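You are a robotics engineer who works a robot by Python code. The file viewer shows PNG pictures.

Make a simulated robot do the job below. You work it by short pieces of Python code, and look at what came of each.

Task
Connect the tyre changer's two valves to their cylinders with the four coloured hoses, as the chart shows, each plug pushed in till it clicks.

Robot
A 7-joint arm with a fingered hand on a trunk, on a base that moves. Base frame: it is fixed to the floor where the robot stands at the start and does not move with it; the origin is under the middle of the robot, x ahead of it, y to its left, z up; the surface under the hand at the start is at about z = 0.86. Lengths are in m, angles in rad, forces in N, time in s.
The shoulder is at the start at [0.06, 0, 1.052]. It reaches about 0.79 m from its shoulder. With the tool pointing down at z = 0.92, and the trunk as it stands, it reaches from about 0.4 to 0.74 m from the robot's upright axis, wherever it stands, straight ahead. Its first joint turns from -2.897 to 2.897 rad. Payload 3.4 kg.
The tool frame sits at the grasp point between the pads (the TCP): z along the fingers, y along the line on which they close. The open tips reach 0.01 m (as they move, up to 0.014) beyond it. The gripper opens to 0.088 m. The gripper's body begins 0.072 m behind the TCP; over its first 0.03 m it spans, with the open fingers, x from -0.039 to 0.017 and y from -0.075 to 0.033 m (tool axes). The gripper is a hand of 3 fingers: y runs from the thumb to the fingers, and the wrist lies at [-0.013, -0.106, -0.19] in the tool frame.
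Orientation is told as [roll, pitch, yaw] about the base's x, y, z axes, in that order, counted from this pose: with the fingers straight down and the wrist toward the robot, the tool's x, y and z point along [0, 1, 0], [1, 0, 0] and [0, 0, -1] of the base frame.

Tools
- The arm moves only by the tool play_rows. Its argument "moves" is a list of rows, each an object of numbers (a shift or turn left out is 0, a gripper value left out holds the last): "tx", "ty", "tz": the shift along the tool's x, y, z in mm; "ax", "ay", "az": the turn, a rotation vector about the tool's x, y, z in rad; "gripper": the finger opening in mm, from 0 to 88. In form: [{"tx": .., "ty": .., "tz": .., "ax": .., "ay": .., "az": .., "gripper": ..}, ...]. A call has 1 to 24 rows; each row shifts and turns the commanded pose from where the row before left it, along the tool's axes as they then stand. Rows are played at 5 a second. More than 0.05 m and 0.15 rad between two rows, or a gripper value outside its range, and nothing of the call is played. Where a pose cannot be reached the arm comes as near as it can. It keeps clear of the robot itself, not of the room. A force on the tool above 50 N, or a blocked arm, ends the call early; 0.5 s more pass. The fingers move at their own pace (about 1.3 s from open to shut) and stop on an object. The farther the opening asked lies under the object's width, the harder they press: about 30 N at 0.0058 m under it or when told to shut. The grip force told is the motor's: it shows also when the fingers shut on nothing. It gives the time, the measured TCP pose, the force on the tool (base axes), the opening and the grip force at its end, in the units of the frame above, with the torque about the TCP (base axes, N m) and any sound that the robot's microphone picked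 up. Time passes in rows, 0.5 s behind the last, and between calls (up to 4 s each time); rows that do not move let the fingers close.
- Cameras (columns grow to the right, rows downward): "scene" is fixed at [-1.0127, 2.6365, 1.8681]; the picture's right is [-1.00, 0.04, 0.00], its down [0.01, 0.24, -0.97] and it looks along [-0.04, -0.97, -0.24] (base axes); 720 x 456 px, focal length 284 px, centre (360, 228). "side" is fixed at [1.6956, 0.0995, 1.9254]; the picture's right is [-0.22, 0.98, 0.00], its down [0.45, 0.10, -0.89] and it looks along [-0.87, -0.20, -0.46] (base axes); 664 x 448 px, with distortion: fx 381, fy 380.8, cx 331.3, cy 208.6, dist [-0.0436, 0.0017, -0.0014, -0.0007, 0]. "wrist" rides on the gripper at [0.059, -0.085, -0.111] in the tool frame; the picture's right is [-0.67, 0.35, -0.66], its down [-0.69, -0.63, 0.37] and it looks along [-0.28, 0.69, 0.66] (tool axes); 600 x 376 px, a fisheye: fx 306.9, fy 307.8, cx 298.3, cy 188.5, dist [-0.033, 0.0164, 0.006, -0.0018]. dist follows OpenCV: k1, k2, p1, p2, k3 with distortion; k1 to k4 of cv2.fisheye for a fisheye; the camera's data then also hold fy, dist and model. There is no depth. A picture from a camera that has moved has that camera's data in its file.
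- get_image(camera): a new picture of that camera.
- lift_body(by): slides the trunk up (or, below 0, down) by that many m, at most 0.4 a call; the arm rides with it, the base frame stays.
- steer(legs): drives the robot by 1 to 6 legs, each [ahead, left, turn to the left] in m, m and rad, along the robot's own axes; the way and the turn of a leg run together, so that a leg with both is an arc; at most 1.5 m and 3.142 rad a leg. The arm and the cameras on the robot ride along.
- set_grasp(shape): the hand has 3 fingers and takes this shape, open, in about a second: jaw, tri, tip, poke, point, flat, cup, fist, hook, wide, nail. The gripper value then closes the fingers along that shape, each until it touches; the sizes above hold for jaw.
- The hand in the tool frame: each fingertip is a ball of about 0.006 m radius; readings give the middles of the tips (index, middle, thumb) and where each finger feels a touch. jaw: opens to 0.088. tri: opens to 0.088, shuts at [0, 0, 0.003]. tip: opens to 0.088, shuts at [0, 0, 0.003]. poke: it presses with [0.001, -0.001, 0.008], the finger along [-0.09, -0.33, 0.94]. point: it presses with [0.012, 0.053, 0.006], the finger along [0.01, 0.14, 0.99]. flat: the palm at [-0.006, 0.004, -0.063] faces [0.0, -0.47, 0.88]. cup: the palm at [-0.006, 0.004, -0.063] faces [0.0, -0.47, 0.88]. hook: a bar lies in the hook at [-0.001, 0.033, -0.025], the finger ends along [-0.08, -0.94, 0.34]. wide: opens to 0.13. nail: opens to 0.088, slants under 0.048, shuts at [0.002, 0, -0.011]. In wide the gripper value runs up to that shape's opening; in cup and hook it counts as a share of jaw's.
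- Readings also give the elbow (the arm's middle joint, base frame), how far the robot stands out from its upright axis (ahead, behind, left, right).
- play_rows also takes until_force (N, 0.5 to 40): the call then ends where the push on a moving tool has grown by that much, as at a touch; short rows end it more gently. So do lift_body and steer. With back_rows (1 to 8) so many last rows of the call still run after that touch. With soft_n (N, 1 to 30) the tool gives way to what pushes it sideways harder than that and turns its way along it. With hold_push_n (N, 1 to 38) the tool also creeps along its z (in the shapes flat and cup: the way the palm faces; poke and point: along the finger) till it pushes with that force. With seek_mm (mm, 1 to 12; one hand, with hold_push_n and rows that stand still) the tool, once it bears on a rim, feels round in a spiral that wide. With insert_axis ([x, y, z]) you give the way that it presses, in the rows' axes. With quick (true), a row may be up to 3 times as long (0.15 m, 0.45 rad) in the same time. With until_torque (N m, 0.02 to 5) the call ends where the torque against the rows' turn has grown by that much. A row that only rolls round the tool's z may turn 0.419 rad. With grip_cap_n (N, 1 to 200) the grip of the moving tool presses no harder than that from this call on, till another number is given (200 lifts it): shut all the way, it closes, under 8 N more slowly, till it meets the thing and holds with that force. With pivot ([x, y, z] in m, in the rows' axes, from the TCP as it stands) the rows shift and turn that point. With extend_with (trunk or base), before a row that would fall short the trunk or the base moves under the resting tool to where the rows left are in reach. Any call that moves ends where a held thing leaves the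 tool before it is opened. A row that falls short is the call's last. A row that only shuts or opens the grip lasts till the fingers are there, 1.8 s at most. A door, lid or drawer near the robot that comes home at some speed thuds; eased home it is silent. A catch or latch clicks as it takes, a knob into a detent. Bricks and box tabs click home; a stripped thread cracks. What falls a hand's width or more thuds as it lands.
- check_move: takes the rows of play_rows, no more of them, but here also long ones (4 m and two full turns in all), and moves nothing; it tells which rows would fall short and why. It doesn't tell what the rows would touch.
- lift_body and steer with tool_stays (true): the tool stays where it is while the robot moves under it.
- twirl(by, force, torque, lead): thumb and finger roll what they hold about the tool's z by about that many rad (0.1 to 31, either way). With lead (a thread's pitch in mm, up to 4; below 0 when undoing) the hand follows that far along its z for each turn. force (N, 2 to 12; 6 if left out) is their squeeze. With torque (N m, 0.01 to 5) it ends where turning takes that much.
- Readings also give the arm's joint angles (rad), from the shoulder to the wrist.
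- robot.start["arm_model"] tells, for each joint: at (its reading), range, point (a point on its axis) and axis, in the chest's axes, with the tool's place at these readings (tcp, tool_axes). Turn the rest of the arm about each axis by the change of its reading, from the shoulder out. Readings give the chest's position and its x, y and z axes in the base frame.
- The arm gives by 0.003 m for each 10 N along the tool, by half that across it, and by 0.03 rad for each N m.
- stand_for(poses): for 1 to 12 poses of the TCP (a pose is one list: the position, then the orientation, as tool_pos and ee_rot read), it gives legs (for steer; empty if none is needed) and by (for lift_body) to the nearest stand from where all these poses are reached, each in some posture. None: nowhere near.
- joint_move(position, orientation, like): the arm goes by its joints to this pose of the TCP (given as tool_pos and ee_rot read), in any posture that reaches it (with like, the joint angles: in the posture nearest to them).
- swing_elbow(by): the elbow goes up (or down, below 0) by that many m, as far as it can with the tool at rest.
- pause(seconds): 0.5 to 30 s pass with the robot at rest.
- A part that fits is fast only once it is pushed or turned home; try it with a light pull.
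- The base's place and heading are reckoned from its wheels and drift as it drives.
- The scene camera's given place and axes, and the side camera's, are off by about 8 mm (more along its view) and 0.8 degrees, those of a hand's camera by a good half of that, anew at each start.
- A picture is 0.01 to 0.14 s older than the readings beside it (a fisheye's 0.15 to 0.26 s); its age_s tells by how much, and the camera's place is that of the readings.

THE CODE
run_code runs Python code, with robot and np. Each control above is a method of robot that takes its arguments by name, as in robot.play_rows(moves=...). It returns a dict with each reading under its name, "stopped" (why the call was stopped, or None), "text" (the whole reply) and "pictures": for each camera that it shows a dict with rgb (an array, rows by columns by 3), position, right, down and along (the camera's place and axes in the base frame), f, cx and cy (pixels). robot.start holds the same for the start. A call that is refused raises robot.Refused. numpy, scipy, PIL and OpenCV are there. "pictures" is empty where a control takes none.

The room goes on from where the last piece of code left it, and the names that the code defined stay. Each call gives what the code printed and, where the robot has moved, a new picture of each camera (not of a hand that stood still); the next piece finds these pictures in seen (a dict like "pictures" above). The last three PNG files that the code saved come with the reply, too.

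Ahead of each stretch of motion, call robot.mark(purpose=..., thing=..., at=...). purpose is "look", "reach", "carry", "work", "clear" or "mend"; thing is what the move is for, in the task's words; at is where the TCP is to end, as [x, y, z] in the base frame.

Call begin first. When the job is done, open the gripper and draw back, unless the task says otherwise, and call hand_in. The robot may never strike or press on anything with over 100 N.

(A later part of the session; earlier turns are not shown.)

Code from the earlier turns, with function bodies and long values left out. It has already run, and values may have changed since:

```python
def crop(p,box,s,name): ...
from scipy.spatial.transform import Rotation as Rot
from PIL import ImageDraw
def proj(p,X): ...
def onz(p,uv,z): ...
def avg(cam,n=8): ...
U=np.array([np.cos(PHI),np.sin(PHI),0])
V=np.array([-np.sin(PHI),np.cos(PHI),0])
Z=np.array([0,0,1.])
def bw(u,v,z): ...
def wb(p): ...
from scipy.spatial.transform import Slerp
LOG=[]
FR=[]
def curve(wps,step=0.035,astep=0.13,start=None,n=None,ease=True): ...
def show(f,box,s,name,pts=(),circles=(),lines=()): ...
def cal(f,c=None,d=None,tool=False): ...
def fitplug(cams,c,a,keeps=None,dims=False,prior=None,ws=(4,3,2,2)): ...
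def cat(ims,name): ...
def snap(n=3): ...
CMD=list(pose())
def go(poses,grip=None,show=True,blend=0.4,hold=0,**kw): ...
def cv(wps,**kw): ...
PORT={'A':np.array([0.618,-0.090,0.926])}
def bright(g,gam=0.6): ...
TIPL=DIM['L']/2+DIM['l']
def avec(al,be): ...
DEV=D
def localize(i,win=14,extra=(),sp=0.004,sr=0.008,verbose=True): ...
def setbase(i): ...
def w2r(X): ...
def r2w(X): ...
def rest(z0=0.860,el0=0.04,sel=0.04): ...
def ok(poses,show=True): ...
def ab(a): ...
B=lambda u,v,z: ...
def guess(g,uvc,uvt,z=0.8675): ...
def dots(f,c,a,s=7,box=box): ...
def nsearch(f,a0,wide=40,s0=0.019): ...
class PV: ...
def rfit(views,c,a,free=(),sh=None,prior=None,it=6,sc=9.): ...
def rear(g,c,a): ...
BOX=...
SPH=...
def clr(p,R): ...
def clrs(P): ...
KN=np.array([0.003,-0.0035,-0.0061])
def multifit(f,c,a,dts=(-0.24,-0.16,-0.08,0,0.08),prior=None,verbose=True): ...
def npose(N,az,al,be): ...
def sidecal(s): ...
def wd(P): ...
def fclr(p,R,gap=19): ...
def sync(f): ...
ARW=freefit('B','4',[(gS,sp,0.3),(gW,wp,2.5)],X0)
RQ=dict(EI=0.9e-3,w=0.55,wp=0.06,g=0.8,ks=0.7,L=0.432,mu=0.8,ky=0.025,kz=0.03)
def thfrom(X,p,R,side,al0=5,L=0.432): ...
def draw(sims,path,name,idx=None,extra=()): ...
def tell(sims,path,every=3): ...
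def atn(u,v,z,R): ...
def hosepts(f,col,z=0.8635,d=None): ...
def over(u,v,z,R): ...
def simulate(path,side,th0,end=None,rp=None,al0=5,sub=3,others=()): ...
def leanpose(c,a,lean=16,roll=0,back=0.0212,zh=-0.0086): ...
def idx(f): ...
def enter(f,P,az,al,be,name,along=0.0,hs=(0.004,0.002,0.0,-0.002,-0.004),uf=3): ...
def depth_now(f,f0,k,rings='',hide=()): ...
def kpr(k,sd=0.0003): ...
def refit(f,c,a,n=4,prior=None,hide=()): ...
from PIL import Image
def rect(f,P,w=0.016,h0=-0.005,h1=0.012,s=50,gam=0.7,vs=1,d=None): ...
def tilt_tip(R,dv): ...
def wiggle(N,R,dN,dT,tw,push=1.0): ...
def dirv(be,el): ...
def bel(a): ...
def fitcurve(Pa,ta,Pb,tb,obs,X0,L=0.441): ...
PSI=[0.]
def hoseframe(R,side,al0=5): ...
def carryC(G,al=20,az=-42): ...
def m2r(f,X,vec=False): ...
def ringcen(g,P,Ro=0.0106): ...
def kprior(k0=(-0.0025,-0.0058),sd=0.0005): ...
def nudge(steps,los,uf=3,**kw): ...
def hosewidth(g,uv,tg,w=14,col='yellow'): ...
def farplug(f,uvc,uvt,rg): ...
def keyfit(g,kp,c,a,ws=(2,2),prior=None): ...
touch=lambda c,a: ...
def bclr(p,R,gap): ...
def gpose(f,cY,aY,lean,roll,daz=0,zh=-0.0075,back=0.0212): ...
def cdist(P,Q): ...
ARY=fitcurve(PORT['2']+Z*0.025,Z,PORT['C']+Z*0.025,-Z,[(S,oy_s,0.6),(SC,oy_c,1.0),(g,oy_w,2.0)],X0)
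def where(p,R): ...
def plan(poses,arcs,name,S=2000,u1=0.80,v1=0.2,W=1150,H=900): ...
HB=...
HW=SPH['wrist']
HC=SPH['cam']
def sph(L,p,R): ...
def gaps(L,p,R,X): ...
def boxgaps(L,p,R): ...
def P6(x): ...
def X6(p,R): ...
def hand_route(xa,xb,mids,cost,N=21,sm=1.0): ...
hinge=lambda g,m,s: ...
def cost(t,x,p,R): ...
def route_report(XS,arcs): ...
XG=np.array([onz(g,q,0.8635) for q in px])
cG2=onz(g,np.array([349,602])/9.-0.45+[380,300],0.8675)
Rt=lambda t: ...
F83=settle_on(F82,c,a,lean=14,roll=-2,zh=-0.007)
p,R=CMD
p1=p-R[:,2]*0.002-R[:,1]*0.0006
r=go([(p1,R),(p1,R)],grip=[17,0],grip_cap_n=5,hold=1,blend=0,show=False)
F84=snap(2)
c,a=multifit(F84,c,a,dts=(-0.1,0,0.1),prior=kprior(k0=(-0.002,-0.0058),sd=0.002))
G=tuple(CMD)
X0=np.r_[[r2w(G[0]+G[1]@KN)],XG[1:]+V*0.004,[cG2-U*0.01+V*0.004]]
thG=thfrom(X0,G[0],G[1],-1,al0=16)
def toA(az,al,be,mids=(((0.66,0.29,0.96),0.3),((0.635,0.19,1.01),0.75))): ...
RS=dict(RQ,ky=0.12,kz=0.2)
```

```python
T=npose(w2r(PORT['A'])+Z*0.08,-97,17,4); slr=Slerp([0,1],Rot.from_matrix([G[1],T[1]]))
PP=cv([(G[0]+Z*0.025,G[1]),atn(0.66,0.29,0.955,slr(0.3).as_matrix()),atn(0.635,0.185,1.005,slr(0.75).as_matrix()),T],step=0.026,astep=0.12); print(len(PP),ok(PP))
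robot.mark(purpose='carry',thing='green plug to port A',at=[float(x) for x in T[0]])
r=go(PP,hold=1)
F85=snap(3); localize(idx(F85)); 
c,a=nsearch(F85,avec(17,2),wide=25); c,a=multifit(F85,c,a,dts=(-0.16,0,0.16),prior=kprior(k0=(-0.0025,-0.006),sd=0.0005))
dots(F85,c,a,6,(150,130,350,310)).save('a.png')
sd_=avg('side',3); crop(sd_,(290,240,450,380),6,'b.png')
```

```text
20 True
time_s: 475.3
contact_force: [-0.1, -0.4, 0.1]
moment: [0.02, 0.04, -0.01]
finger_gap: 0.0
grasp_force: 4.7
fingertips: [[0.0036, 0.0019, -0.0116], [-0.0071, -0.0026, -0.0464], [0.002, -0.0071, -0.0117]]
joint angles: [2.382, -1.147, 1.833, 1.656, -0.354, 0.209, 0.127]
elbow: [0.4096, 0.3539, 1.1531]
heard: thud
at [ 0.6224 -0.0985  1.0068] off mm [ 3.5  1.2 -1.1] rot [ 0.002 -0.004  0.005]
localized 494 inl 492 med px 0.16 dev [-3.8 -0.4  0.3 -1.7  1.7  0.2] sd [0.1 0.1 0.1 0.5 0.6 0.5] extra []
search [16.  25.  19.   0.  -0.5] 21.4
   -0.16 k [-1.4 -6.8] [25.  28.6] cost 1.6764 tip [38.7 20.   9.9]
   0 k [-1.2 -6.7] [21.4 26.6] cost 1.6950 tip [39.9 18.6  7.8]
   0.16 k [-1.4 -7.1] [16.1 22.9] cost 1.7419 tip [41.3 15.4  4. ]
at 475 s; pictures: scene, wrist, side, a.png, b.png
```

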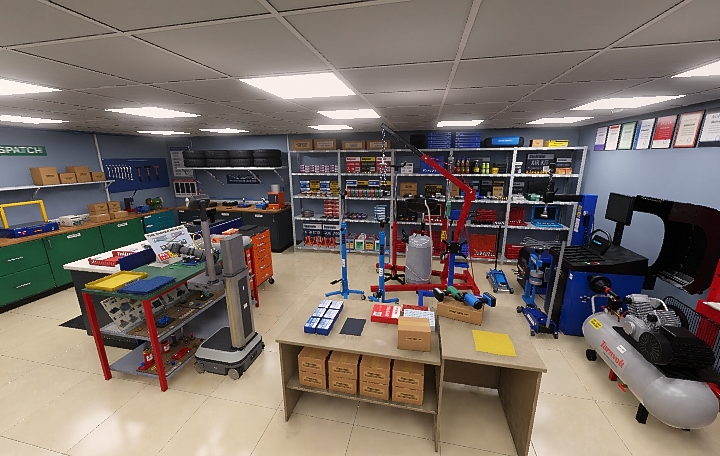

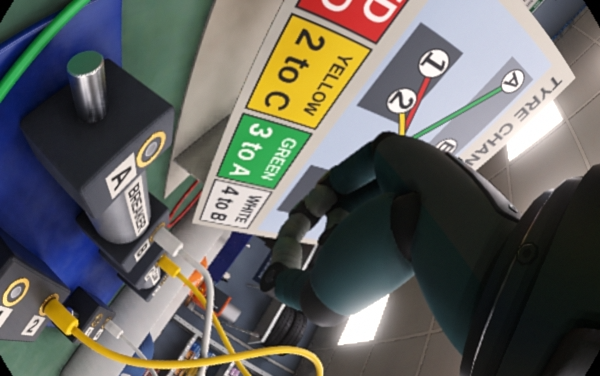

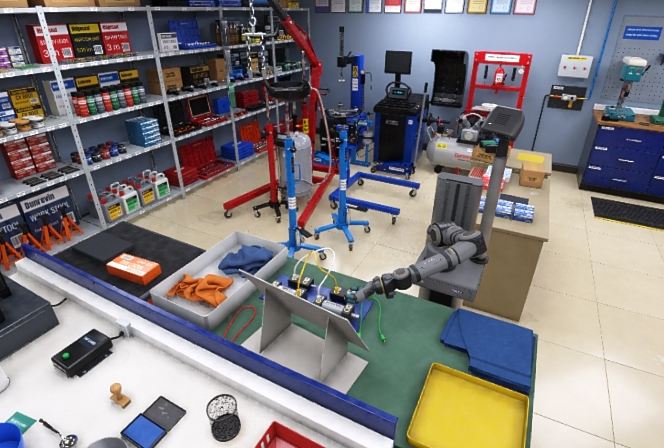

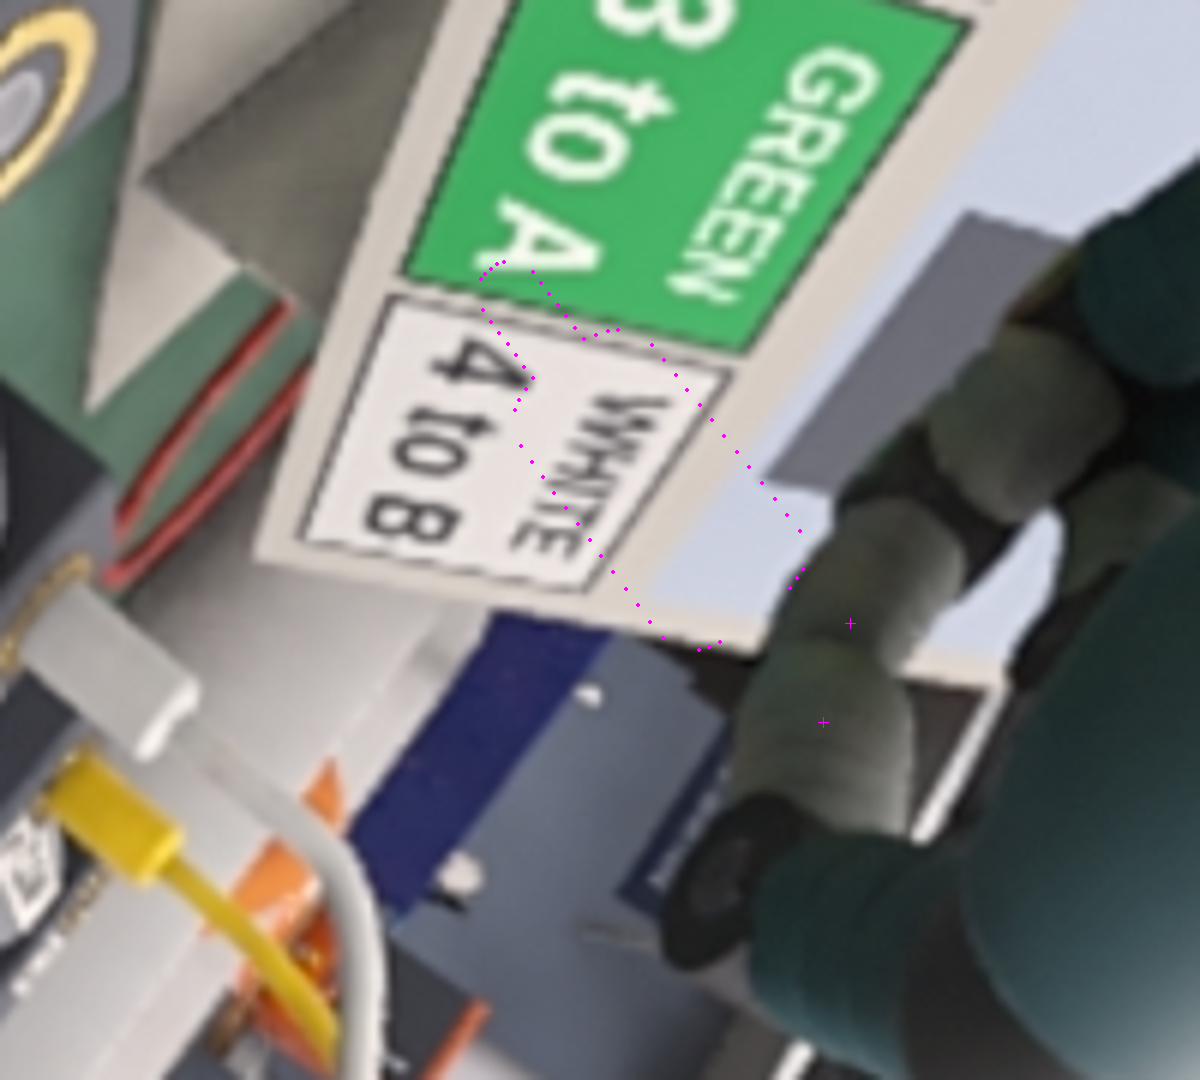

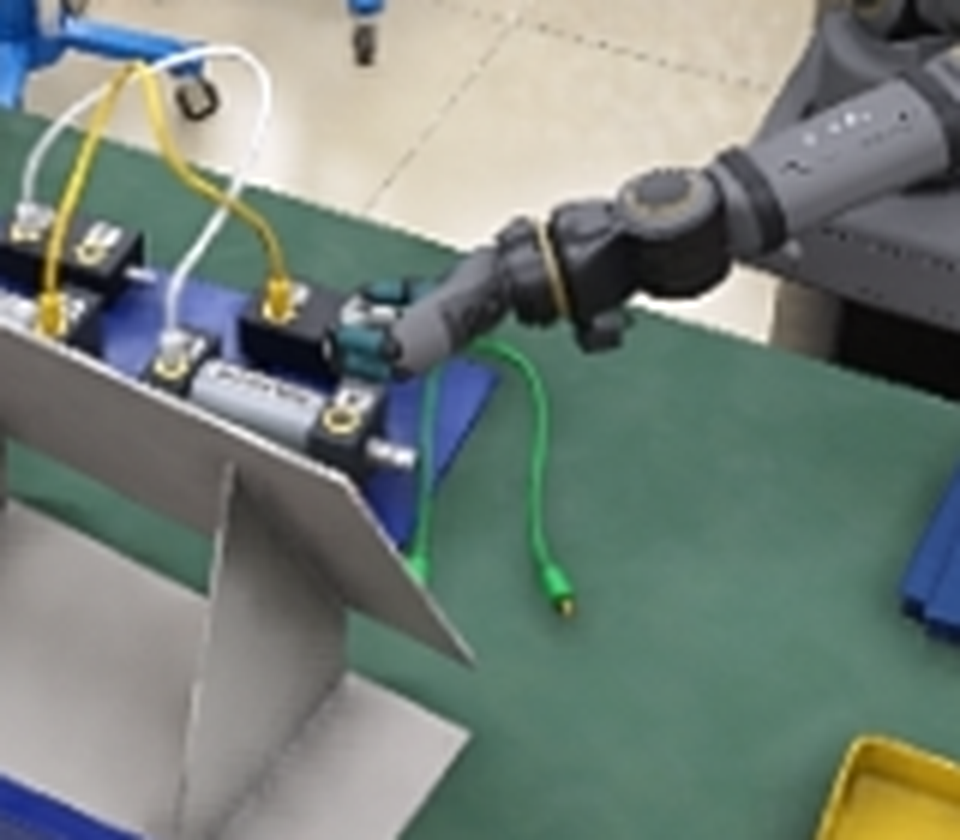

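```python
prev=None
for i,l in enumerate(LOG):
    if 'fingertips' not in l or l.get('grasp_force',0)<2: continue
    ft=np.array(l['fingertips'])*1e3; d=np.linalg.norm(ft[0]-ft[2]); t=l.get('text','')
    hh=[x for x in t.split('\n') if x.startswith(('heard','touch','finger touch','stopped'))]
    key=(round(d/1.5),round(l['grasp_force']/2))
    if key!=prev or hh: print(i,l['time_s'],'F',l['grasp_force'],'d %.1f'%d,np.round(ft[0],1),np.round(ft[2],1),hh,(l.get('stopped') or '')[:50])
    prev=key
```

```text
in row 10: the held thing left the tool; t
22 43.8 F 5.4 d 20.6 [  3.3   7.6 -10.5] [  2.6 -12.9 -12.1] ['touch: [[0.0027, 0.0063, -0.0114], -, [0.0034, -0.0094, -0.0119]]'] 
23 45.8 F 13.6 d 20.7 [  3.8   8.2 -11.4] [  1.8 -12.3 -13.3] ['touch: [[0.0035, 0.0049, -0.0105], -, [0.0026, -0.0075, -0.0139]]'] 
24 49.5 F 13.3 d 19.7 [  3.5   7.5 -10.5] [  5.1 -12.  -12.9] ['touch: [[0.0029, 0.0037, -0.0126], -, [0.0029, -0.0078, -0.0127]]'] 
25 51.3 F 20.9 d 7.4 [  3.5   0.6 -11.9] [  2.9  -6.7 -11.2] ['touch: [-, [-0.0037, -0.0003, -0.0291], -]'] 
26 55.4 F 19.6 d 7.6 [  3.8   2.1 -11.2] [  4.   -5.5 -10.5] ['touch: [-, [-0.0048, -0.0052, -0.0306], [0.0001, -0.0204, -0.027]]', 'stopped in leg 1: the held thing left the tool; the commanded pose is now the measured one'] stopped in leg 1: the held thing left the tool; th
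27 59.6 F 29.4 d 7.6 [  3.8   2.2 -10.8] [  4.5  -5.4 -11.2] [] 
35 79.2 F 10.8 d 23.1 [ 5.3 11.1  2.9] [  0.3 -11.4   2.4] ['touch: [[0.0055, 0.0072, 0.003], [-0.0117, 0.0073, 0.0046], [-0.0003, -0.0071, 0.0008]]'] 
36 83.0 F 7.0 d 23.1 [ 5.3 11.1  2.9] [  0.3 -11.4   2.4] ['touch: [[0.0048, 0.0059, 0.0027], [-0.0087, 0.0051, 0.0011], [-0.0003, -0.0069, 0.0016]]'] 
37 87.8 F 4.6 d 23.1 [ 5.3 11.1  2.9] [  0.3 -11.4   2.4] ['touch: [[0.0052, 0.0078, 0.0028], -, [0.0008, -0.0058, 0.0013]]'] 
38 101.4 F 10.2 d 8.0 [ 6.3 -0.8  2.9] [-1.4  0.9  1.8] ['stopped in row 2: the held thing left the tool; the commanded pose is now the measured one'] stopped in row 2: the held thing left the tool; th
45 127.0 F 12.0 d 21.6 [ 5.6 10.1  2.7] [  0.4 -10.9   3.1] ['touch: [[0.0058, 0.0059, 0.0041], [-0.0116, 0.0072, 0.006], [0.0006, -0.0069, 0.0034]]'] 
46 130.7 F 16.6 d 19.2 [4.3 9.  2.5] [ 0.5 -9.8  3.1] ['touch: [[0.0046, 0.006, 0.0041], [-0.009, 0.0061, 0.0044], [-0.0003, -0.007, 0.004]]'] 
47 133.7 F 11.4 d 11.4 [5.5 5.7 4.4] [ 0.  -4.2  3.2] ['stopped in row 6: the held thing left the tool; the commanded pose is now the measured one'] stopped in row 6: the held thing left the tool; th
52 154.2 F 9.6 d 6.3 [ 5.1 -0.9  2.2] [-0.7 -3.3  2.6] [] 
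58 179.1 F 5.8 d 23.6 [ 6.2 11.5  3. ] [  0.4 -11.3   1.9] ['touch: [[0.0065, 0.0073, 0.0031], [-0.0108, 0.0065, 0.0046], [-0.0003, -0.0073, 0.0018]]'] 
59 182.5 F 3.2 d 11.3 [5.1 4.9 3.2] [-0.2 -5.1  3.5] ['stopped in row 15: the held thing left the tool; the commanded pose is now the measured one'] stopped in row 15: the held thing left the tool; t
60 183.0 F 8.6 d 9.0 [5.2 3.5 4.7] [-1.6 -2.   2.4] [] 
63 190.3 F 9.7 d 22.2 [5.7 9.2 3.9] [  0.2 -12.2   1.3] ['touch: [[0.0065, 0.006, 0.0036], [-0.0091, 0.005, 0.0016], [0.001, -0.0066, 0.001]]'] 
64 193.6 F 12.2 d 8.6 [4.6 2.6 0.9] [-1.4 -3.4 -0.7] [] 
65 201.5 F 13.0 d 7.3 [6.  0.6 3.1] [-1.2 -0.2  2.3] ['stopped in row 2: the held thing left the tool; the commanded pose is now the measured one'] stopped in row 2: the held thing left the tool; th
66 209.0 F 10.7 d 10.8 [ 8.  -2.8  1.9] [0.2 4.6 2.8] [] 
72 221.9 F 13.1 d 23.0 [4.7 8.  4.9] [  0.7 -14.6   2.8] ['touch: [[0.0049, 0.0045, 0.0053], [-0.0095, 0.0046, 0.003], [0.0, -0.0089, 0.0044]]'] 
73 222.8 F 14.5 d 20.4 [5.  7.8 2.9] [  0.  -12.    2.3] ['touch: [[0.0044, 0.0052, 0.0038], [-0.0099, 0.0062, 0.0027], [0.0006, -0.0081, 0.0031]]'] 
74 224.9 F 6.6 d 21.4 [5.  7.8 2.9] [  0.7 -13.1   1.4] ['touch: [[0.0048, 0.0047, 0.004], [-0.0113, 0.0056, 0.0033], [-0.0011, -0.0106, 0.0047]]'] 
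75 225.4 F 13.5 d 21.7 [6.  9.1 4. ] [  0.  -11.6   1.2] ['touch: [[0.0048, 0.0056, 0.0038], [-0.01, 0.0064, 0.0053], [0.0003, -0.0091, 0.0035]]'] 
76 227.4 F 7.9 d 9.7 [5.  1.5 3.4] [-1.8 -5.4  2.9] ['stopped in row 8: the held thing left the tool; the commanded pose is now the measured one'] stopped in row 8: the held thing left the tool; th
80 236.8 F 5.4 d 14.6 [  3.1   5.1 -10.3] [  2.2  -9.4 -11.8] ['touch: [[0.0068, 0.0019, -0.0033], -, [-0.0007, -0.0051, -0.0039]]'] 
81 240.2 F 5.8 d 14.2 [  3.1   5.1 -10.3] [  1.8  -9.  -11. ] [] 
88 253.8 F 4.6 d 15.3 [ 5.5  5.  -9.3] [  3.4 -10.1 -10.8] [] 
89 256.6 F 4.9 d 13.9 [ 3.4  5.3 -8.6] [  2.5  -8.4 -10.7] [] 
90 259.9 F 3.5 d 15.6 [ 3.4  5.3 -8.6] [  1.8 -10.2  -9.2] [] 
91 264.2 F 3.9 d 14.8 [ 3.4  5.3 -8.6] [  1.7  -9.2 -10.8] ['touch: [[0.0069, 0.0048, -0.0088], -, -]'] 
92 265.9 F 3.2 d 14.8 [ 3.4  5.3 -8.6] [  1.7  -9.2 -10.8] ['touch: [[0.0071, 0.0046, -0.0088], -, -]'] 
93 267.8 F 4.5 d 14.8 [ 3.4  5.3 -8.6] [ 1.4 -9.3 -9.9] ['touch: [[0.0057, 0.0042, -0.008], -, -]', "stopped in row 6: the force on the tool changed by as much as was asked; the commanded pose now lies on the row's line, as far along as the tool got"] stopped in row 6: the force on the tool changed by
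94 269.3 F 7.8 d 14.9 [ 4.7  5.2 -9.1] [  2.8  -9.5 -10.4] ['touch: [[0.008, 0.0047, -0.0076], -, -]'] 
95 273.2 F 7.6 d 15.0 [ 4.7  5.2 -9.1] [  3.4  -9.5 -11.6] ['touch: [[0.0077, 0.0037, -0.0071], -, -]', 'heard: snap'] 
96 274.3 F 8.0 d 15.9 [ 5.   6.1 -7.8] [  3.3  -9.3 -11.4] ['touch: [[0.0106, 0.0046, -0.0072], -, -]'] 
101 286.8 F 8.4 d 15.2 [ 6.1  4.5 -9.2] [  2.9 -10.3 -10.7] [] 
105 306.5 F 7.9 d 14.1 [  3.7   4.7 -10.1] [  2.7  -9.3 -11.8] [] 
106 308.4 F 8.6 d 14.2 [  3.7   4.7 -10.1] [  0.6  -9.1 -11.5] ['touch: [[0.007, 0.0011, -0.006], -, [0.0052, -0.0064, -0.0063]]', 'heard: snap'] 
107 309.8 F 7.8 d 15.1 [  4.3   4.9 -10.3] [  2.1 -10.  -10.4] [] 
112 319.2 F 6.2 d 15.3 [ 2.9  5.4 -9.8] [  2.3  -9.8 -11.7] ['touch: [[0.0053, 0.0022, -0.0041], -, -]'] 
117 330.5 F 8.0 d 13.8 [  3.2   3.7 -10.3] [  2.6 -10.  -11.6] [] 
121 340.9 F 8.2 d 13.7 [  3.2   3.7 -10.3] [  3.4 -10.  -11.1] ["stopped in row 6: the force on the tool changed by as much as was asked; the commanded pose now lies on the row's line, as far along as the tool got"] stopped in row 6: the force on the tool changed by
122 343.8 F 7.8 d 13.8 [ 4.3  3.7 -9.5] [  3.4 -10.  -11.1] ["stopped in row 9: the force on the tool changed by as much as was asked; the commanded pose now lies on the row's line, as far along as the tool got"] stopped in row 9: the force on the tool changed by
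123 344.6 F 8.0 d 15.7 [ 4.   5.4 -8.2] [  3.4 -10.  -11.1] [] 
126 351.1 F 8.2 d 13.5 [ 3.9  3.4 -9.4] [  3.4 -10.  -11.1] [] 
129 357.6 F 7.9 d 14.8 [ 4.2  4.5 -9.8] [  1.5 -10.  -11.5] ['touch: [[0.0073, 0.0023, -0.0044], -, [0.0066, -0.0056, -0.0051]]', 'heard: snap'] 
134 368.3 F 2.1 d 14.3 [ 4.1  4.9 -8.6] [  2.1  -9.1 -10.4] [] 
135 369.9 F 7.8 d 13.6 [ 9.2  2.6 -9.3] [  3.6  -9.7 -10.7] [] 
136 371.0 F 5.3 d 15.5 [ 5.8  4.3 -8.9] [  2.4 -10.7 -10.4] [] 
137 375.9 F 5.1 d 16.5 [ 5.2  5.1 -8.6] [  2.5 -11.  -10.7] [] 
138 378.0 F 4.6 d 15.5 [ 5.3  4.1 -8.4] [  2.5 -11.  -10.7] [] 
139 379.5 F 5.2 d 15.5 [ 5.3  4.1 -8.4] [  2.5 -11.  -10.7] [] 
140 381.4 F 4.6 d 15.5 [ 5.3  4.1 -8.4] [  2.5 -11.  -10.7] ["stopped in row 6: the force on the tool changed by as much as was asked; the commanded pose now lies on the row's line, as far along as the tool got"] stopped in row 6: the force on the tool changed by
142 383.6 F 5.6 d 15.9 [ 4.9  4.6 -9. ] [  2.5 -11.  -10.7] [] 
143 385.7 F 8.5 d 13.8 [ 4.9  4.6 -9. ] [  1.9  -8.7 -10.9] ['touch: [-, -, [0.0062, -0.0076, -0.0045]]', 'heard: snap'] 
144 387.1 F 7.7 d 15.4 [ 3.7  5.3 -8.4] [  1.3  -9.7 -11.1] [] 
148 407.7 F 4.7 d 14.8 [  4.    4.9 -10.2] [  2.6  -9.8 -10.7] [] 
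156 427.7 F 5.5 d 15.0 [  2.6   4.9 -10.7] [  2.3 -10.1 -10.8] [] 
158 430.9 F 4.7 d 15.8 [ 4.6  6.1 -9.3] [  1.6  -9.3 -11.3] [] 
159 434.7 F 5.1 d 15.8 [ 4.6  6.1 -9.3] [  1.6  -9.3 -11.3] [] 
160 438.5 F 4.8 d 15.8 [ 4.6  6.1 -9.3] [  1.6  -9.3 -11.3] [] 
161 439.9 F 5.6 d 15.8 [ 4.6  6.1 -9.3] [  1.6  -9.3 -11.3] [] 
163 443.5 F 7.8 d 15.1 [ 2.5  6.5 -9.6] [  0.1  -8.2 -11.8] ['touch: [[0.0056, 0.0033, -0.0046], -, [0.0062, -0.0049, -0.0056]]'] 
164 444.9 F 8.2 d 14.8 [ 2.5  6.5 -9.6] [  0.   -7.9 -12.2] ['heard: snap'] 
165 446.6 F 8.2 d 14.1 [  2.8   5.2 -10.5] [  0.1  -8.6 -10.8] [] 
173 470.4 F 5.3 d 13.2 [ 3.4  4.1 -8.8] [  1.9  -8.8 -11. ] [] 
174 475.3 F 4.7 d 9.1 [  3.6   1.9 -11.6] [  2.   -7.1 -11.7] ['heard: thud']
at 475 s; pictures: none, as the robot has not moved
```

```python
ts=np.array([f_['st']['time_s'] if 'st' in f_ else 0 for f_ in FR]); rowsA=[];rowsB=[]
for t in (236.8,253.8,319.2,371.0,407.7,427.7,470.4):
    post=[i for i in range(len(FR)) if abs(ts[i]-t)<0.06]; pre=[i for i in range(len(FR)) if 0<ts[i]<t-0.06 and FR[i]['st'].get('grasp_force',0)<2][-1]
    print(t,pre,ts[pre],post,'gap',FR[pre]['st']['finger_gap'],[ (np.round((FR[j]['plug'][0]+FR[j]['plug'][1]*(0.0025-FR[j]['plug'][0][0])/FR[j]['plug'][1][0])*1e3,1),ab(FR[j]['plug'][1])) for j in [pre]+post if 'plug' in FR[j]])
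    def cr(j):
        im=show(bright(cal(FR[j],tool=True),0.75),(240,190,330,290),3,None,pts=[np.array([0.0025,0,-0.0075])]); ImageDraw.Draw(im).text((3,3),'%.0f'%t,fill=(255,255,255)); return im
    rowsA.append(cr(pre)); rowsB.append(cr(post[-1] if post else pre+1))
im=Image.new('RGB',(270*7,600))
for i,(x,y) in enumerate(zip(rowsA,rowsB)): im.paste(x,(270*i,0)); im.paste(y,(270*i,300))
im.save('a.png')
```

```text
236.8 78 234.3 [79] gap 0.0194 []
253.8 84 251.9 [85, 86] gap 0.0192 []
319.2 106 316.3 [] gap 0.0201 []
371.0 128 367.2 [132] gap 0.0181 [(array([ 2.5, -1.3, -9.7]), array([21.8,  3.5])), (array([ 2.5, -2.3, -6.8]), array([ 19.6, -10.2]))]
407.7 144 403.8 [145] gap 0.0275 []
427.7 154 425.8 [155] gap 0.0147 [(array([  2.5,  -3.3, -12.2]), array([19.8, -7.3])), (array([  2.5,  -2.2, -10.3]), array([16.4, -9.6]))]
470.4 172 468.5 [173] gap 0.0169 [(array([ 2.5, -0.7, -9.2]), array([15.8,  1.6])), (array([ 2.5, -3.3, -6.9]), array([18. , -0.9]))]
at 475 s; pictures: a.png
```

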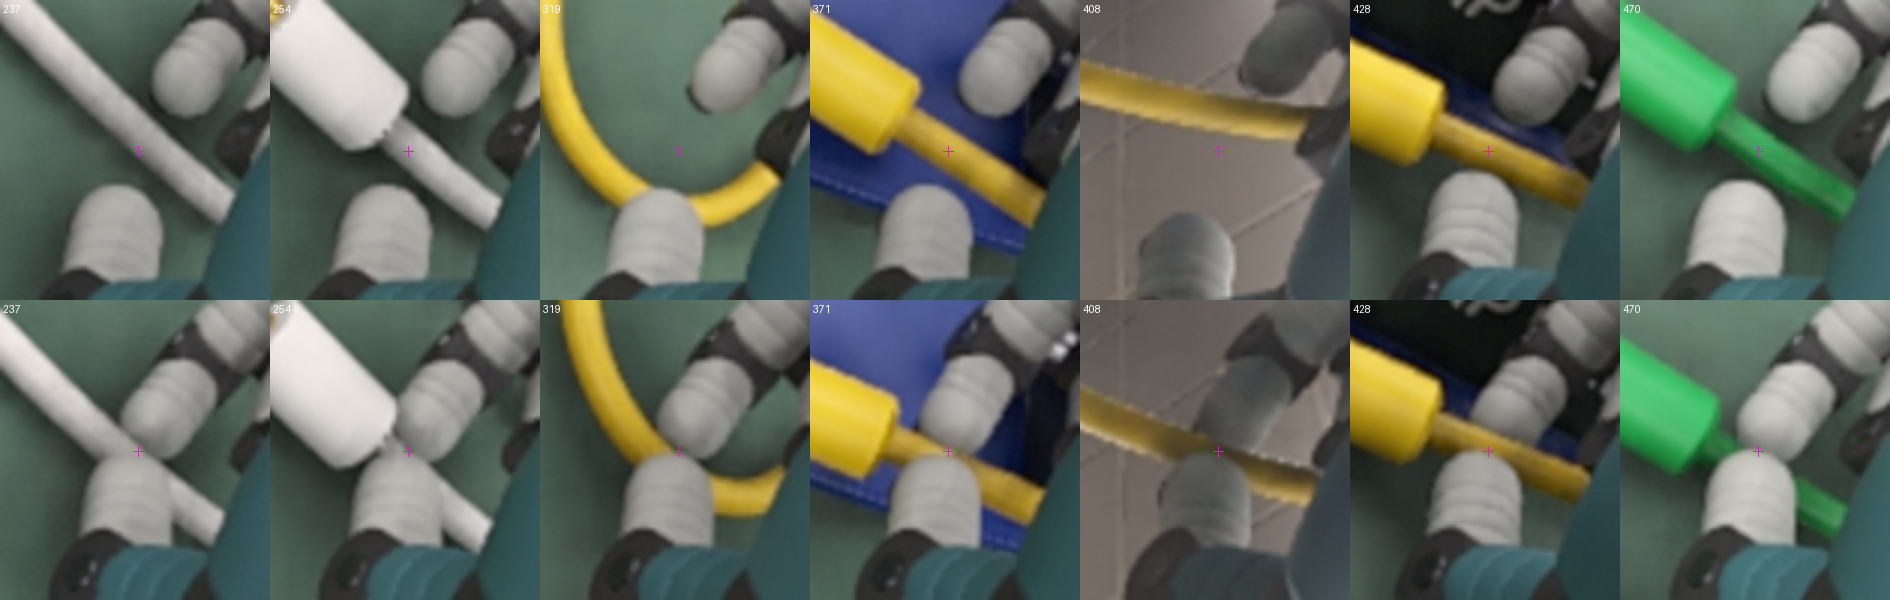

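```python
setbase(idx(F85)); sd_=avg('side',8); g=sidecal(sd_)
cat([show(bright(g,0.8),(335,280,405,355),13,None)],'a.png')
sc=avg('scene',6); q=proj(sc,np.array([bw(0.58,0.15,0.87)]))[0]; crop(sc,(int(q[0]-35),int(q[1]-22),int(q[0]+35),int(q[1]+18)),14,'c.png')
```

```text
at 475 s; pictures: a.png, c.png
```

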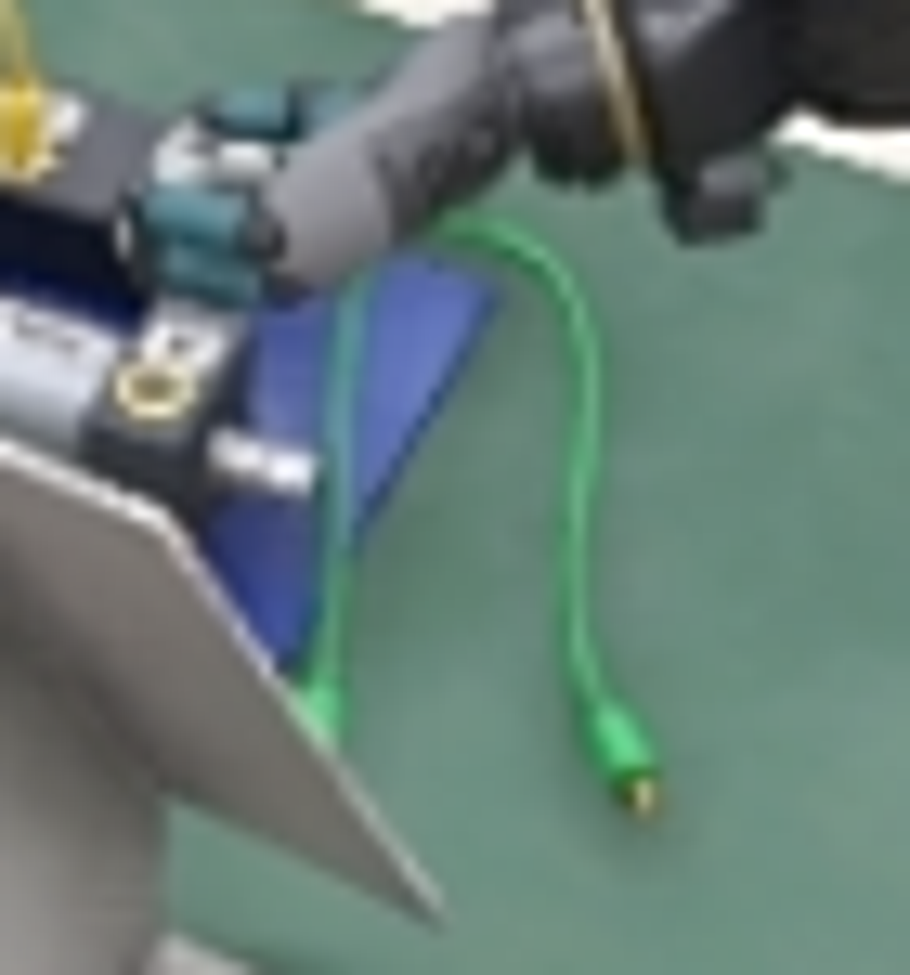

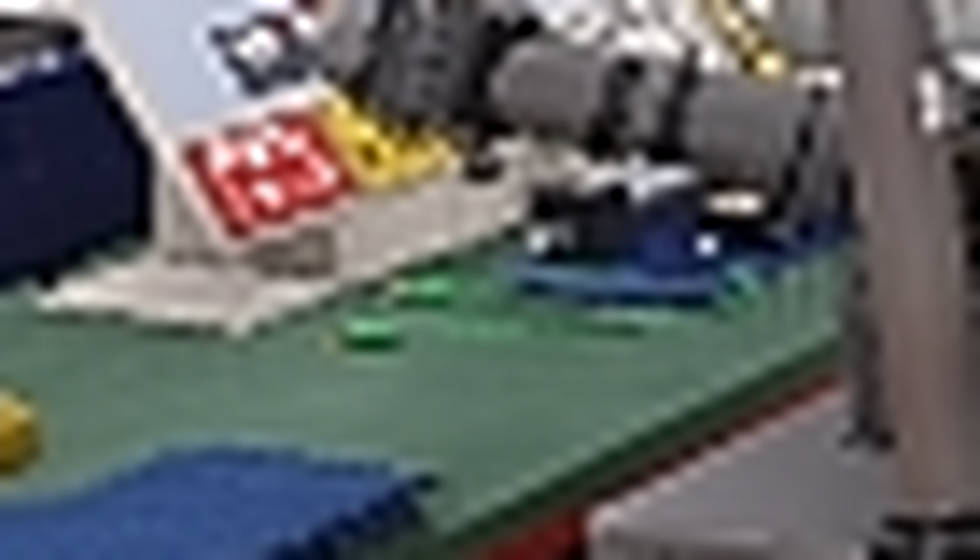

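```python
cvt=lambda P:(np.array(P,float)+0.5)/13-0.5+np.array([335,280])
pr=[(322,680,.8675),(335,580,.870),(341,470,.872),(346,350,.872),(365,270,.872)]; pl=[(450,228,.866),(520,243,.8635),(570,300,.8635),(587,400,.8635),(580,520,.8635),(578,630,.865),(595,700,.867)]
XR_=[onz(g,cvt(q[:2]),q[2]) for q in pr]; XL_=[onz(g,cvt(q[:2]),q[2]) for q in pl]
print(np.round([wb(x) for x in XR_],3).tolist()); print(np.round([wb(x) for x in XL_],3).tolist())
cL=onz(g,cvt((618,740)),0.8675); tL=onz(g,cvt((648,812)),0.8675); aL=(tL-cL)/np.linalg.norm(tL-cL); print('left plug',wb(cL),bel(aL))
cR=onz(g,cvt((318,725)),0.8675); print('right plug',wb(cR))
X=hosepts(F85,'green',z=0.872,d=DEV[idx(F85)]); X=X[X[:,0]<0.7]; print(np.round(X[np.argsort(X[:,0])][::len(X)//8],3))
aR=dirv(12,0)
for nm,cc,aa in (('R',cR,aR),('L',cL,aL)):
  for roll in (0,-10,10):
    Gt=leanpose(w2r(cc),aa,14,roll); print(nm,roll,fclr(*Gt,17),clr(*Gt),int(boxgaps(HB[2:],*Gt).min()*1e3),wd([Gt]))
```

```text
[[0.647, 0.137, 0.867], [0.612, 0.125, 0.87], [0.571, 0.109, 0.872], [0.522, 0.089, 0.872], [0.486, 0.08, 0.872]]
[[0.448, 0.093, 0.866], [0.442, 0.115, 0.863], [0.46, 0.139, 0.863], [0.5, 0.161, 0.863], [0.549, 0.178, 0.863], [0.593, 0.194, 0.865], [0.618, 0.209, 0.867]]
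left plug [0.62967932 0.22052654 0.8675    ] [38.8  0. ]
right plug [0.66328745 0.14289843 0.8675    ]
[[0.571 0.103 0.872]
 [0.578 0.112 0.872]
 [0.584 0.114 0.872]
 [0.589 0.112 0.872]
 [0.595 0.12  0.872]
 [0.601 0.121 0.872]
 [0.607 0.124 0.872]
 [0.613 0.129 0.872]
 [0.623 0.128 0.872]]
R 0 (np.float64(-2.0), 'plate') (2, 'fing', 'rAB') -8 [464]
R -10 (np.float64(-2.4), 'plate') (0, 'fing', 'rAB') -6 [473]
R 10 (np.float64(-0.1), 'plate') (5, 'fing', 'rAB') -5 [461]
L 0 (np.float64(56.1), 'plate') (15, 'thumb', 'bench') 4 [400]
L -10 (np.float64(51.7), 'plate') (18, 'fing', 'bench') 5 [421]
L 10 (np.float64(61.3), 'plate') (10, 'thumb', 'bench') 3 [384]
at 475 s; pictures: none, as the robot has not moved
```

```python
def HBg(gap):
    o=gap/2000
    return [((0.002,0.0058+o,-0.0105),0.0058),((0.003,0.016+o*.9,-0.02),0.007),((0.004,0.026+o*.7,-0.036),0.009),((0.004,0.028+o*.4,-0.052),0.010),((0.002,-0.0065-o,-0.012),0.006),((0.002,-0.02-o,-0.018),0.008),
    ((-0.009,0.028,-0.048),0.010),((-0.008,0.014,-0.038),0.008),((-0.004,0.022,-0.068),0.018)]+SPH['body']+SPH['thumb']
for lean in (14,6):
  for daz in (0,15,25):
    for roll in (0,8):
        Gt=gpose(F85,cR,dirv(15,-2),lean,roll,daz,zh=-0.0086); print(lean,daz,roll,np.round(boxgaps(HBg(15),*Gt)*1e3).astype(int)[:9],wd([Gt]))
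```

```text
14 0 0 [-1  5 10  8  5  9 -4  2  5] [466]
14 0 8 [ 0  7 10 10  3  5 -3  5  9] [461]
14 15 0 [ 1  7 14 10  5  9  4  4  3] [451]
14 15 8 [ 2  9 16 14  3  5  2  4  9] [438]
14 25 0 [ 3  9 18 14  5  9  6  6  3] [445]
14 25 8 [ 4 10 19 16  3  5  7  5  9] [429]
6 0 0 [-1  5 11 10  6  9  1  5  8] [489]
6 0 8 [ 1  8 14 16  4  6  2  8 13] [481]
6 15 0 [ 2  8 17 15  6  9  8  8  7] [469]
6 15 8 [ 2 10 19 19  4  6  8  8 14] [455]
6 25 0 [ 4 10 22 20  6  9 10 10  8] [460]
6 25 8 [ 4 11 23 22  4  6 12  9 14] [442]
at 475 s; pictures: none, as the robot has not moved
```

```python
sync(F85); Gt=gpose(F85,cR,dirv(15,-2),10,5,15,zh=-0.0086); Hv=(Gt[0]-Gt[1][:,2]*0.030,Gt[1]); slr=Slerp([0,1],Rot.from_matrix([CMD[1],Gt[1]]))
PP=cv([atn(0.63,0.125,0.975,slr(0.55).as_matrix()),(Hv[0]+Z*0.025+V*0.004,slr(0.92).as_matrix()),Hv],step=0.03,astep=0.14); good=ok(PP+[Gt]); print(len(PP),good,[int(boxgaps(HBg(15)+HC,*w).min()*1e3) for w in PP],min(gaps(HB+HC+HW,*w,X).min() for w in PP for X in (ARY,ARW)))
if good:
    robot.mark(purpose='mend',thing='green hose, first plug (it slipped)',at=[float(x) for x in Gt[0]])
    r=go(PP,grip=15,hold=1,show=False); print(r['stopped'],r['contact_force'])
    F86=snap(3); localize(idx(F86)); Image.fromarray(F86['rgb']).resize((1200,752),Image.LANCZOS).save('a.png')
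```

```text
13 True [74, 73, 71, 68, 65, 61, 57, 53, 48, 43, 36, 23, 12] 0.11433135452430404
at [ 0.6501 -0.0302  0.8894] off mm [-4.9 -0.7  0.5] rot [ 0.002  0.001 -0.003]
None [1.4, 0.3, 0.2]
localized 327 inl 318 med px 0.23 dev [-1.9 -0.4  1.  -4.4  2.7  6.3] sd [0.2 0.3 0.2 0.7 1.4 0.9] extra []
at 479 s; pictures: scene, wrist, side, a.png
```

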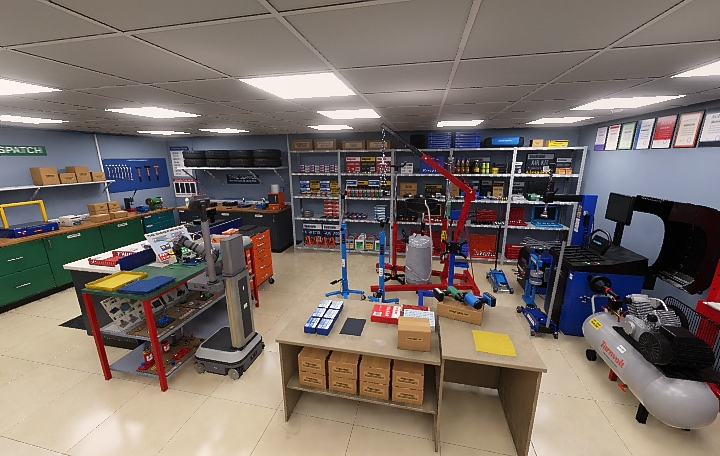

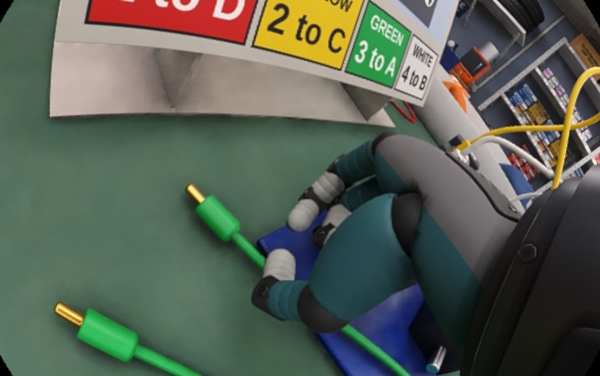

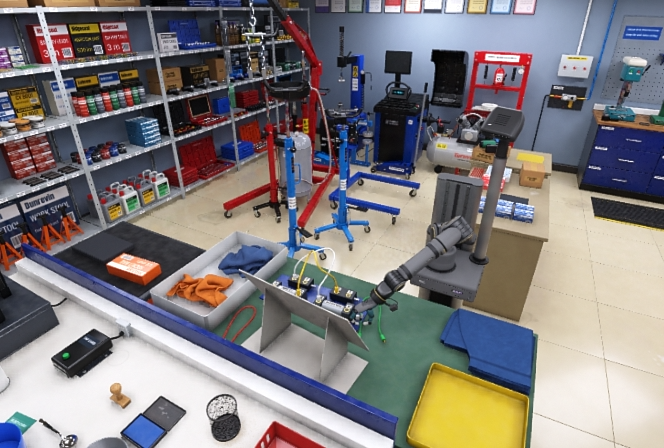

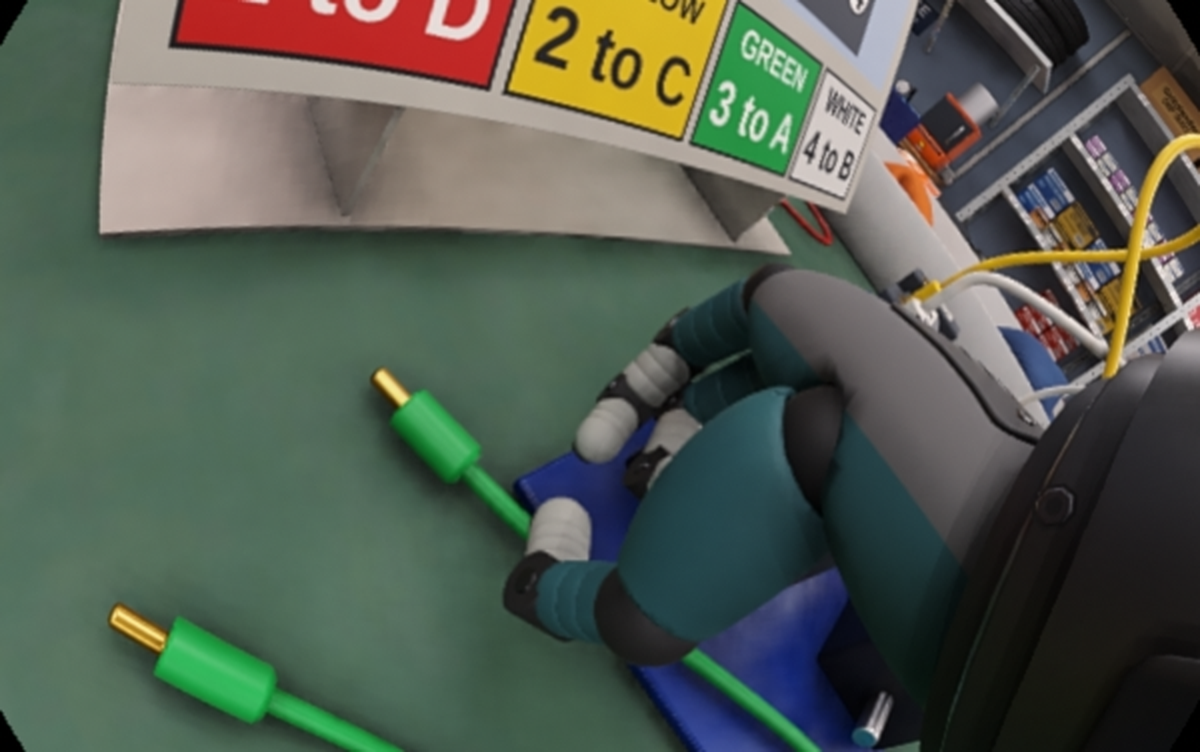

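```python
g86=cal(F86,d=DEV[idx(F86)]); setbase(idx(F86))
c,a=guess(g86,(217.5,218),(187.5,185.5)); c,a,_=fitplug([g86],c,a,prior=rest(0.860,0.0,0.06),ws=(6,4,2,2)); print(np.round(wb(c),4),bel(a))
for k in range(2):
    v=PV(g86,c,a,hide=rear(g86,c,a),sig=0.6,gam=1.3); c,a,sh,sd,rms=rfit([v],c,a,it=6,prior=rest(0.860,0.0,0.06)); 
print(np.round(wb(c),4),bel(a),rms); cR,aR=c,a
print('corner',np.round(wb(onz(g86,np.array([258.5,240.5]),0.868)),4),'edge',np.round(wb(onz(g86,np.array([345,374]),0.868)),4),np.round(wb(onz(g86,np.array([325,210.5]),0.868)),4))
cat([show(bright(g86,0.8),(170,170,300,290),8,None,pts=[c,c+a*TIPL,c-a*0.0212,bw(0.645,0.12,0.868),bw(0.645,0.12,0.86)])],'a.png')
for lean,daz,roll in ((10,15,5),(10,8,5),(14,10,0),(10,0,0)):
    Gt=gpose(F86,cR,aR,lean,roll,daz,zh=-0.0086); print(lean,daz,roll,np.round(boxgaps(HBg(15),*Gt)*1e3).astype(int)[:9],wd([Gt]))
```

```text
fit n [57] rms px 0.4 sd mm/mrad [ 0.1  0.2  0.3 11.9 15.6]
[0.6661 0.1437 0.8669] [20.7  0.8]
[0.6657 0.1442 0.8675] [18.3 -2.6] 1.895633465219035
corner [0.6453 0.1271 0.868 ] edge [0.5495 0.1252 0.868 ] [0.6447 0.0601 0.868 ]
10 15 5 [ 4 10 19 17  4  6 10  9 10] [450]
10 8 5 [ 2  9 16 15  4  6  6  7 10] [458]
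14 10 0 [ 3  8 14 11  5  9  6  6  4] [454]
10 0 0 [ 1  6 12 10  5  9  3  6  6] [476]
at 479 s; pictures: a.png
```

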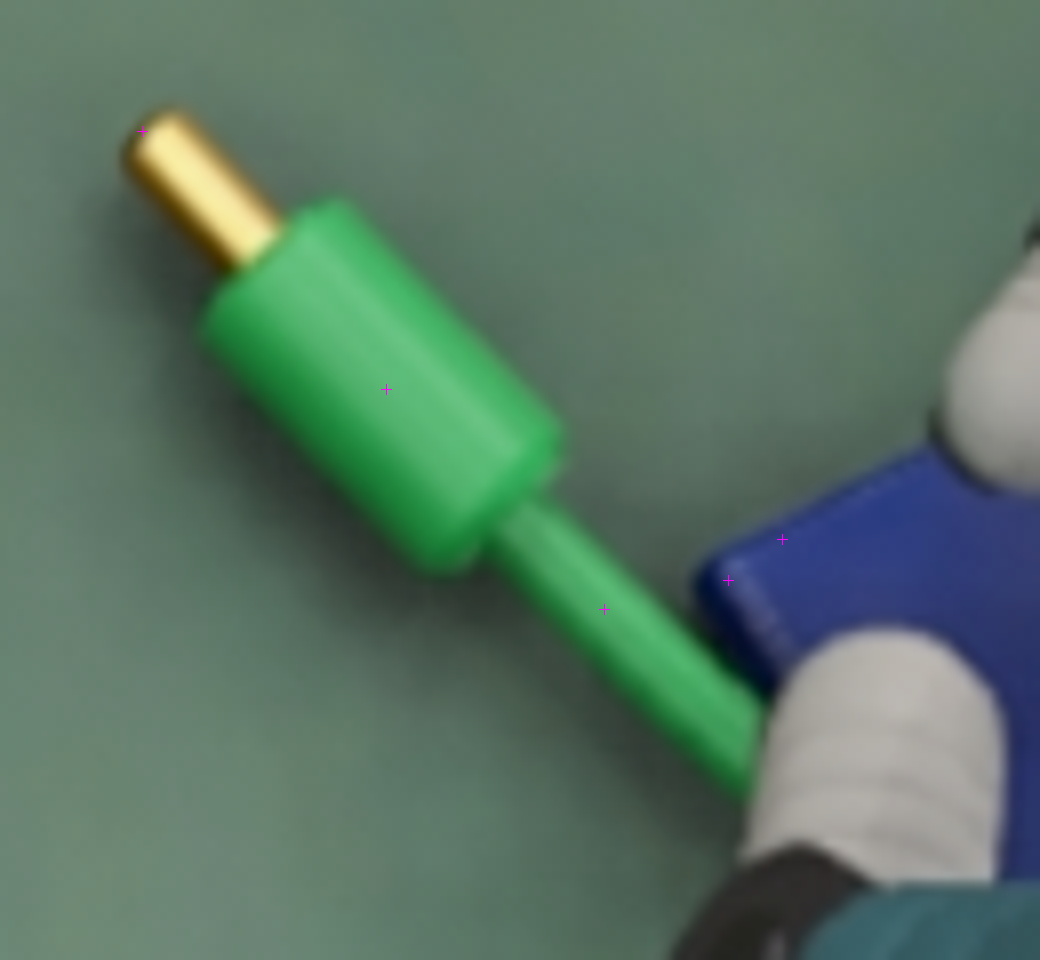

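```python
BOX['plate']=((0.467,0.6455),(-0.31,0.127),(0.8,0.868))
def settle2(f,cm,am,G,gap=15):
    sync(f); h=np.linalg.norm(CMD[0]-G[0]); c_,a_=m2r(f,cm),m2r(f,am,True)
    PP=cv([(G[0]-G[1][:,2]*h*0.4,G[1]),G],step=0.009,astep=0.06); print('rows',len(PP),[int(boxgaps(HBg(gap),*w).min()*1e3) for w in PP])
    r=go(PP,until_force=3,show=False); print(r['stopped'],r['contact_force'])
    f2=snap(2); g=cal(f2,tool=True); cc=G[1].T@(c_-G[0]); aa=G[1].T@a_
    cc,aa,_=fitplug([bright(g,0.8)],cc,aa,ws=(6,4,2,2))
    for k in range(2):
        v=PV(g,cc,aa,hide=rear(g,cc,aa),sig=0.6,gam=1.3); cc,aa,sh,sd,rms=rfit([v],cc,aa,it=5)
    print(np.round(cc*1000,1),ab(aa),'at nails',np.round((cc+aa*(0.0025-cc[0])/aa[0])*1000,1),'rms %.1f'%rms); f2['plug']=(cc,aa)
    gripview(f2); return f2
def gripview(f,name='a.png'): show(bright(cal(f,tool=True),0.75),(190,160,350,300),6,name,pts=[np.array([0.0025,0,-0.0075])])
Gt=gpose(F86,cR,aR,12,4,17,zh=-0.0084,back=0.0206)
F87=settle2(F86,cR,aR,Gt)
```

```text
rows 5 [9, 8, 7, 3, 2]
at [ 0.663  -0.0313  0.8582] off mm [ 1.8  0.2 -0.6] rot [-0.005 -0.001  0.001]
None [-0.6, 0.0, 0.6]
fit n [57] rms px 0.32 sd mm/mrad [ 0.1  0.4  0.5 16.  18.4]
[21.6  6.5 -4.8] [12.2 14.3] at nails [ 2.5  1.5 -9. ] rms 2.4
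at 481 s; pictures: scene, wrist, side, a.png
```

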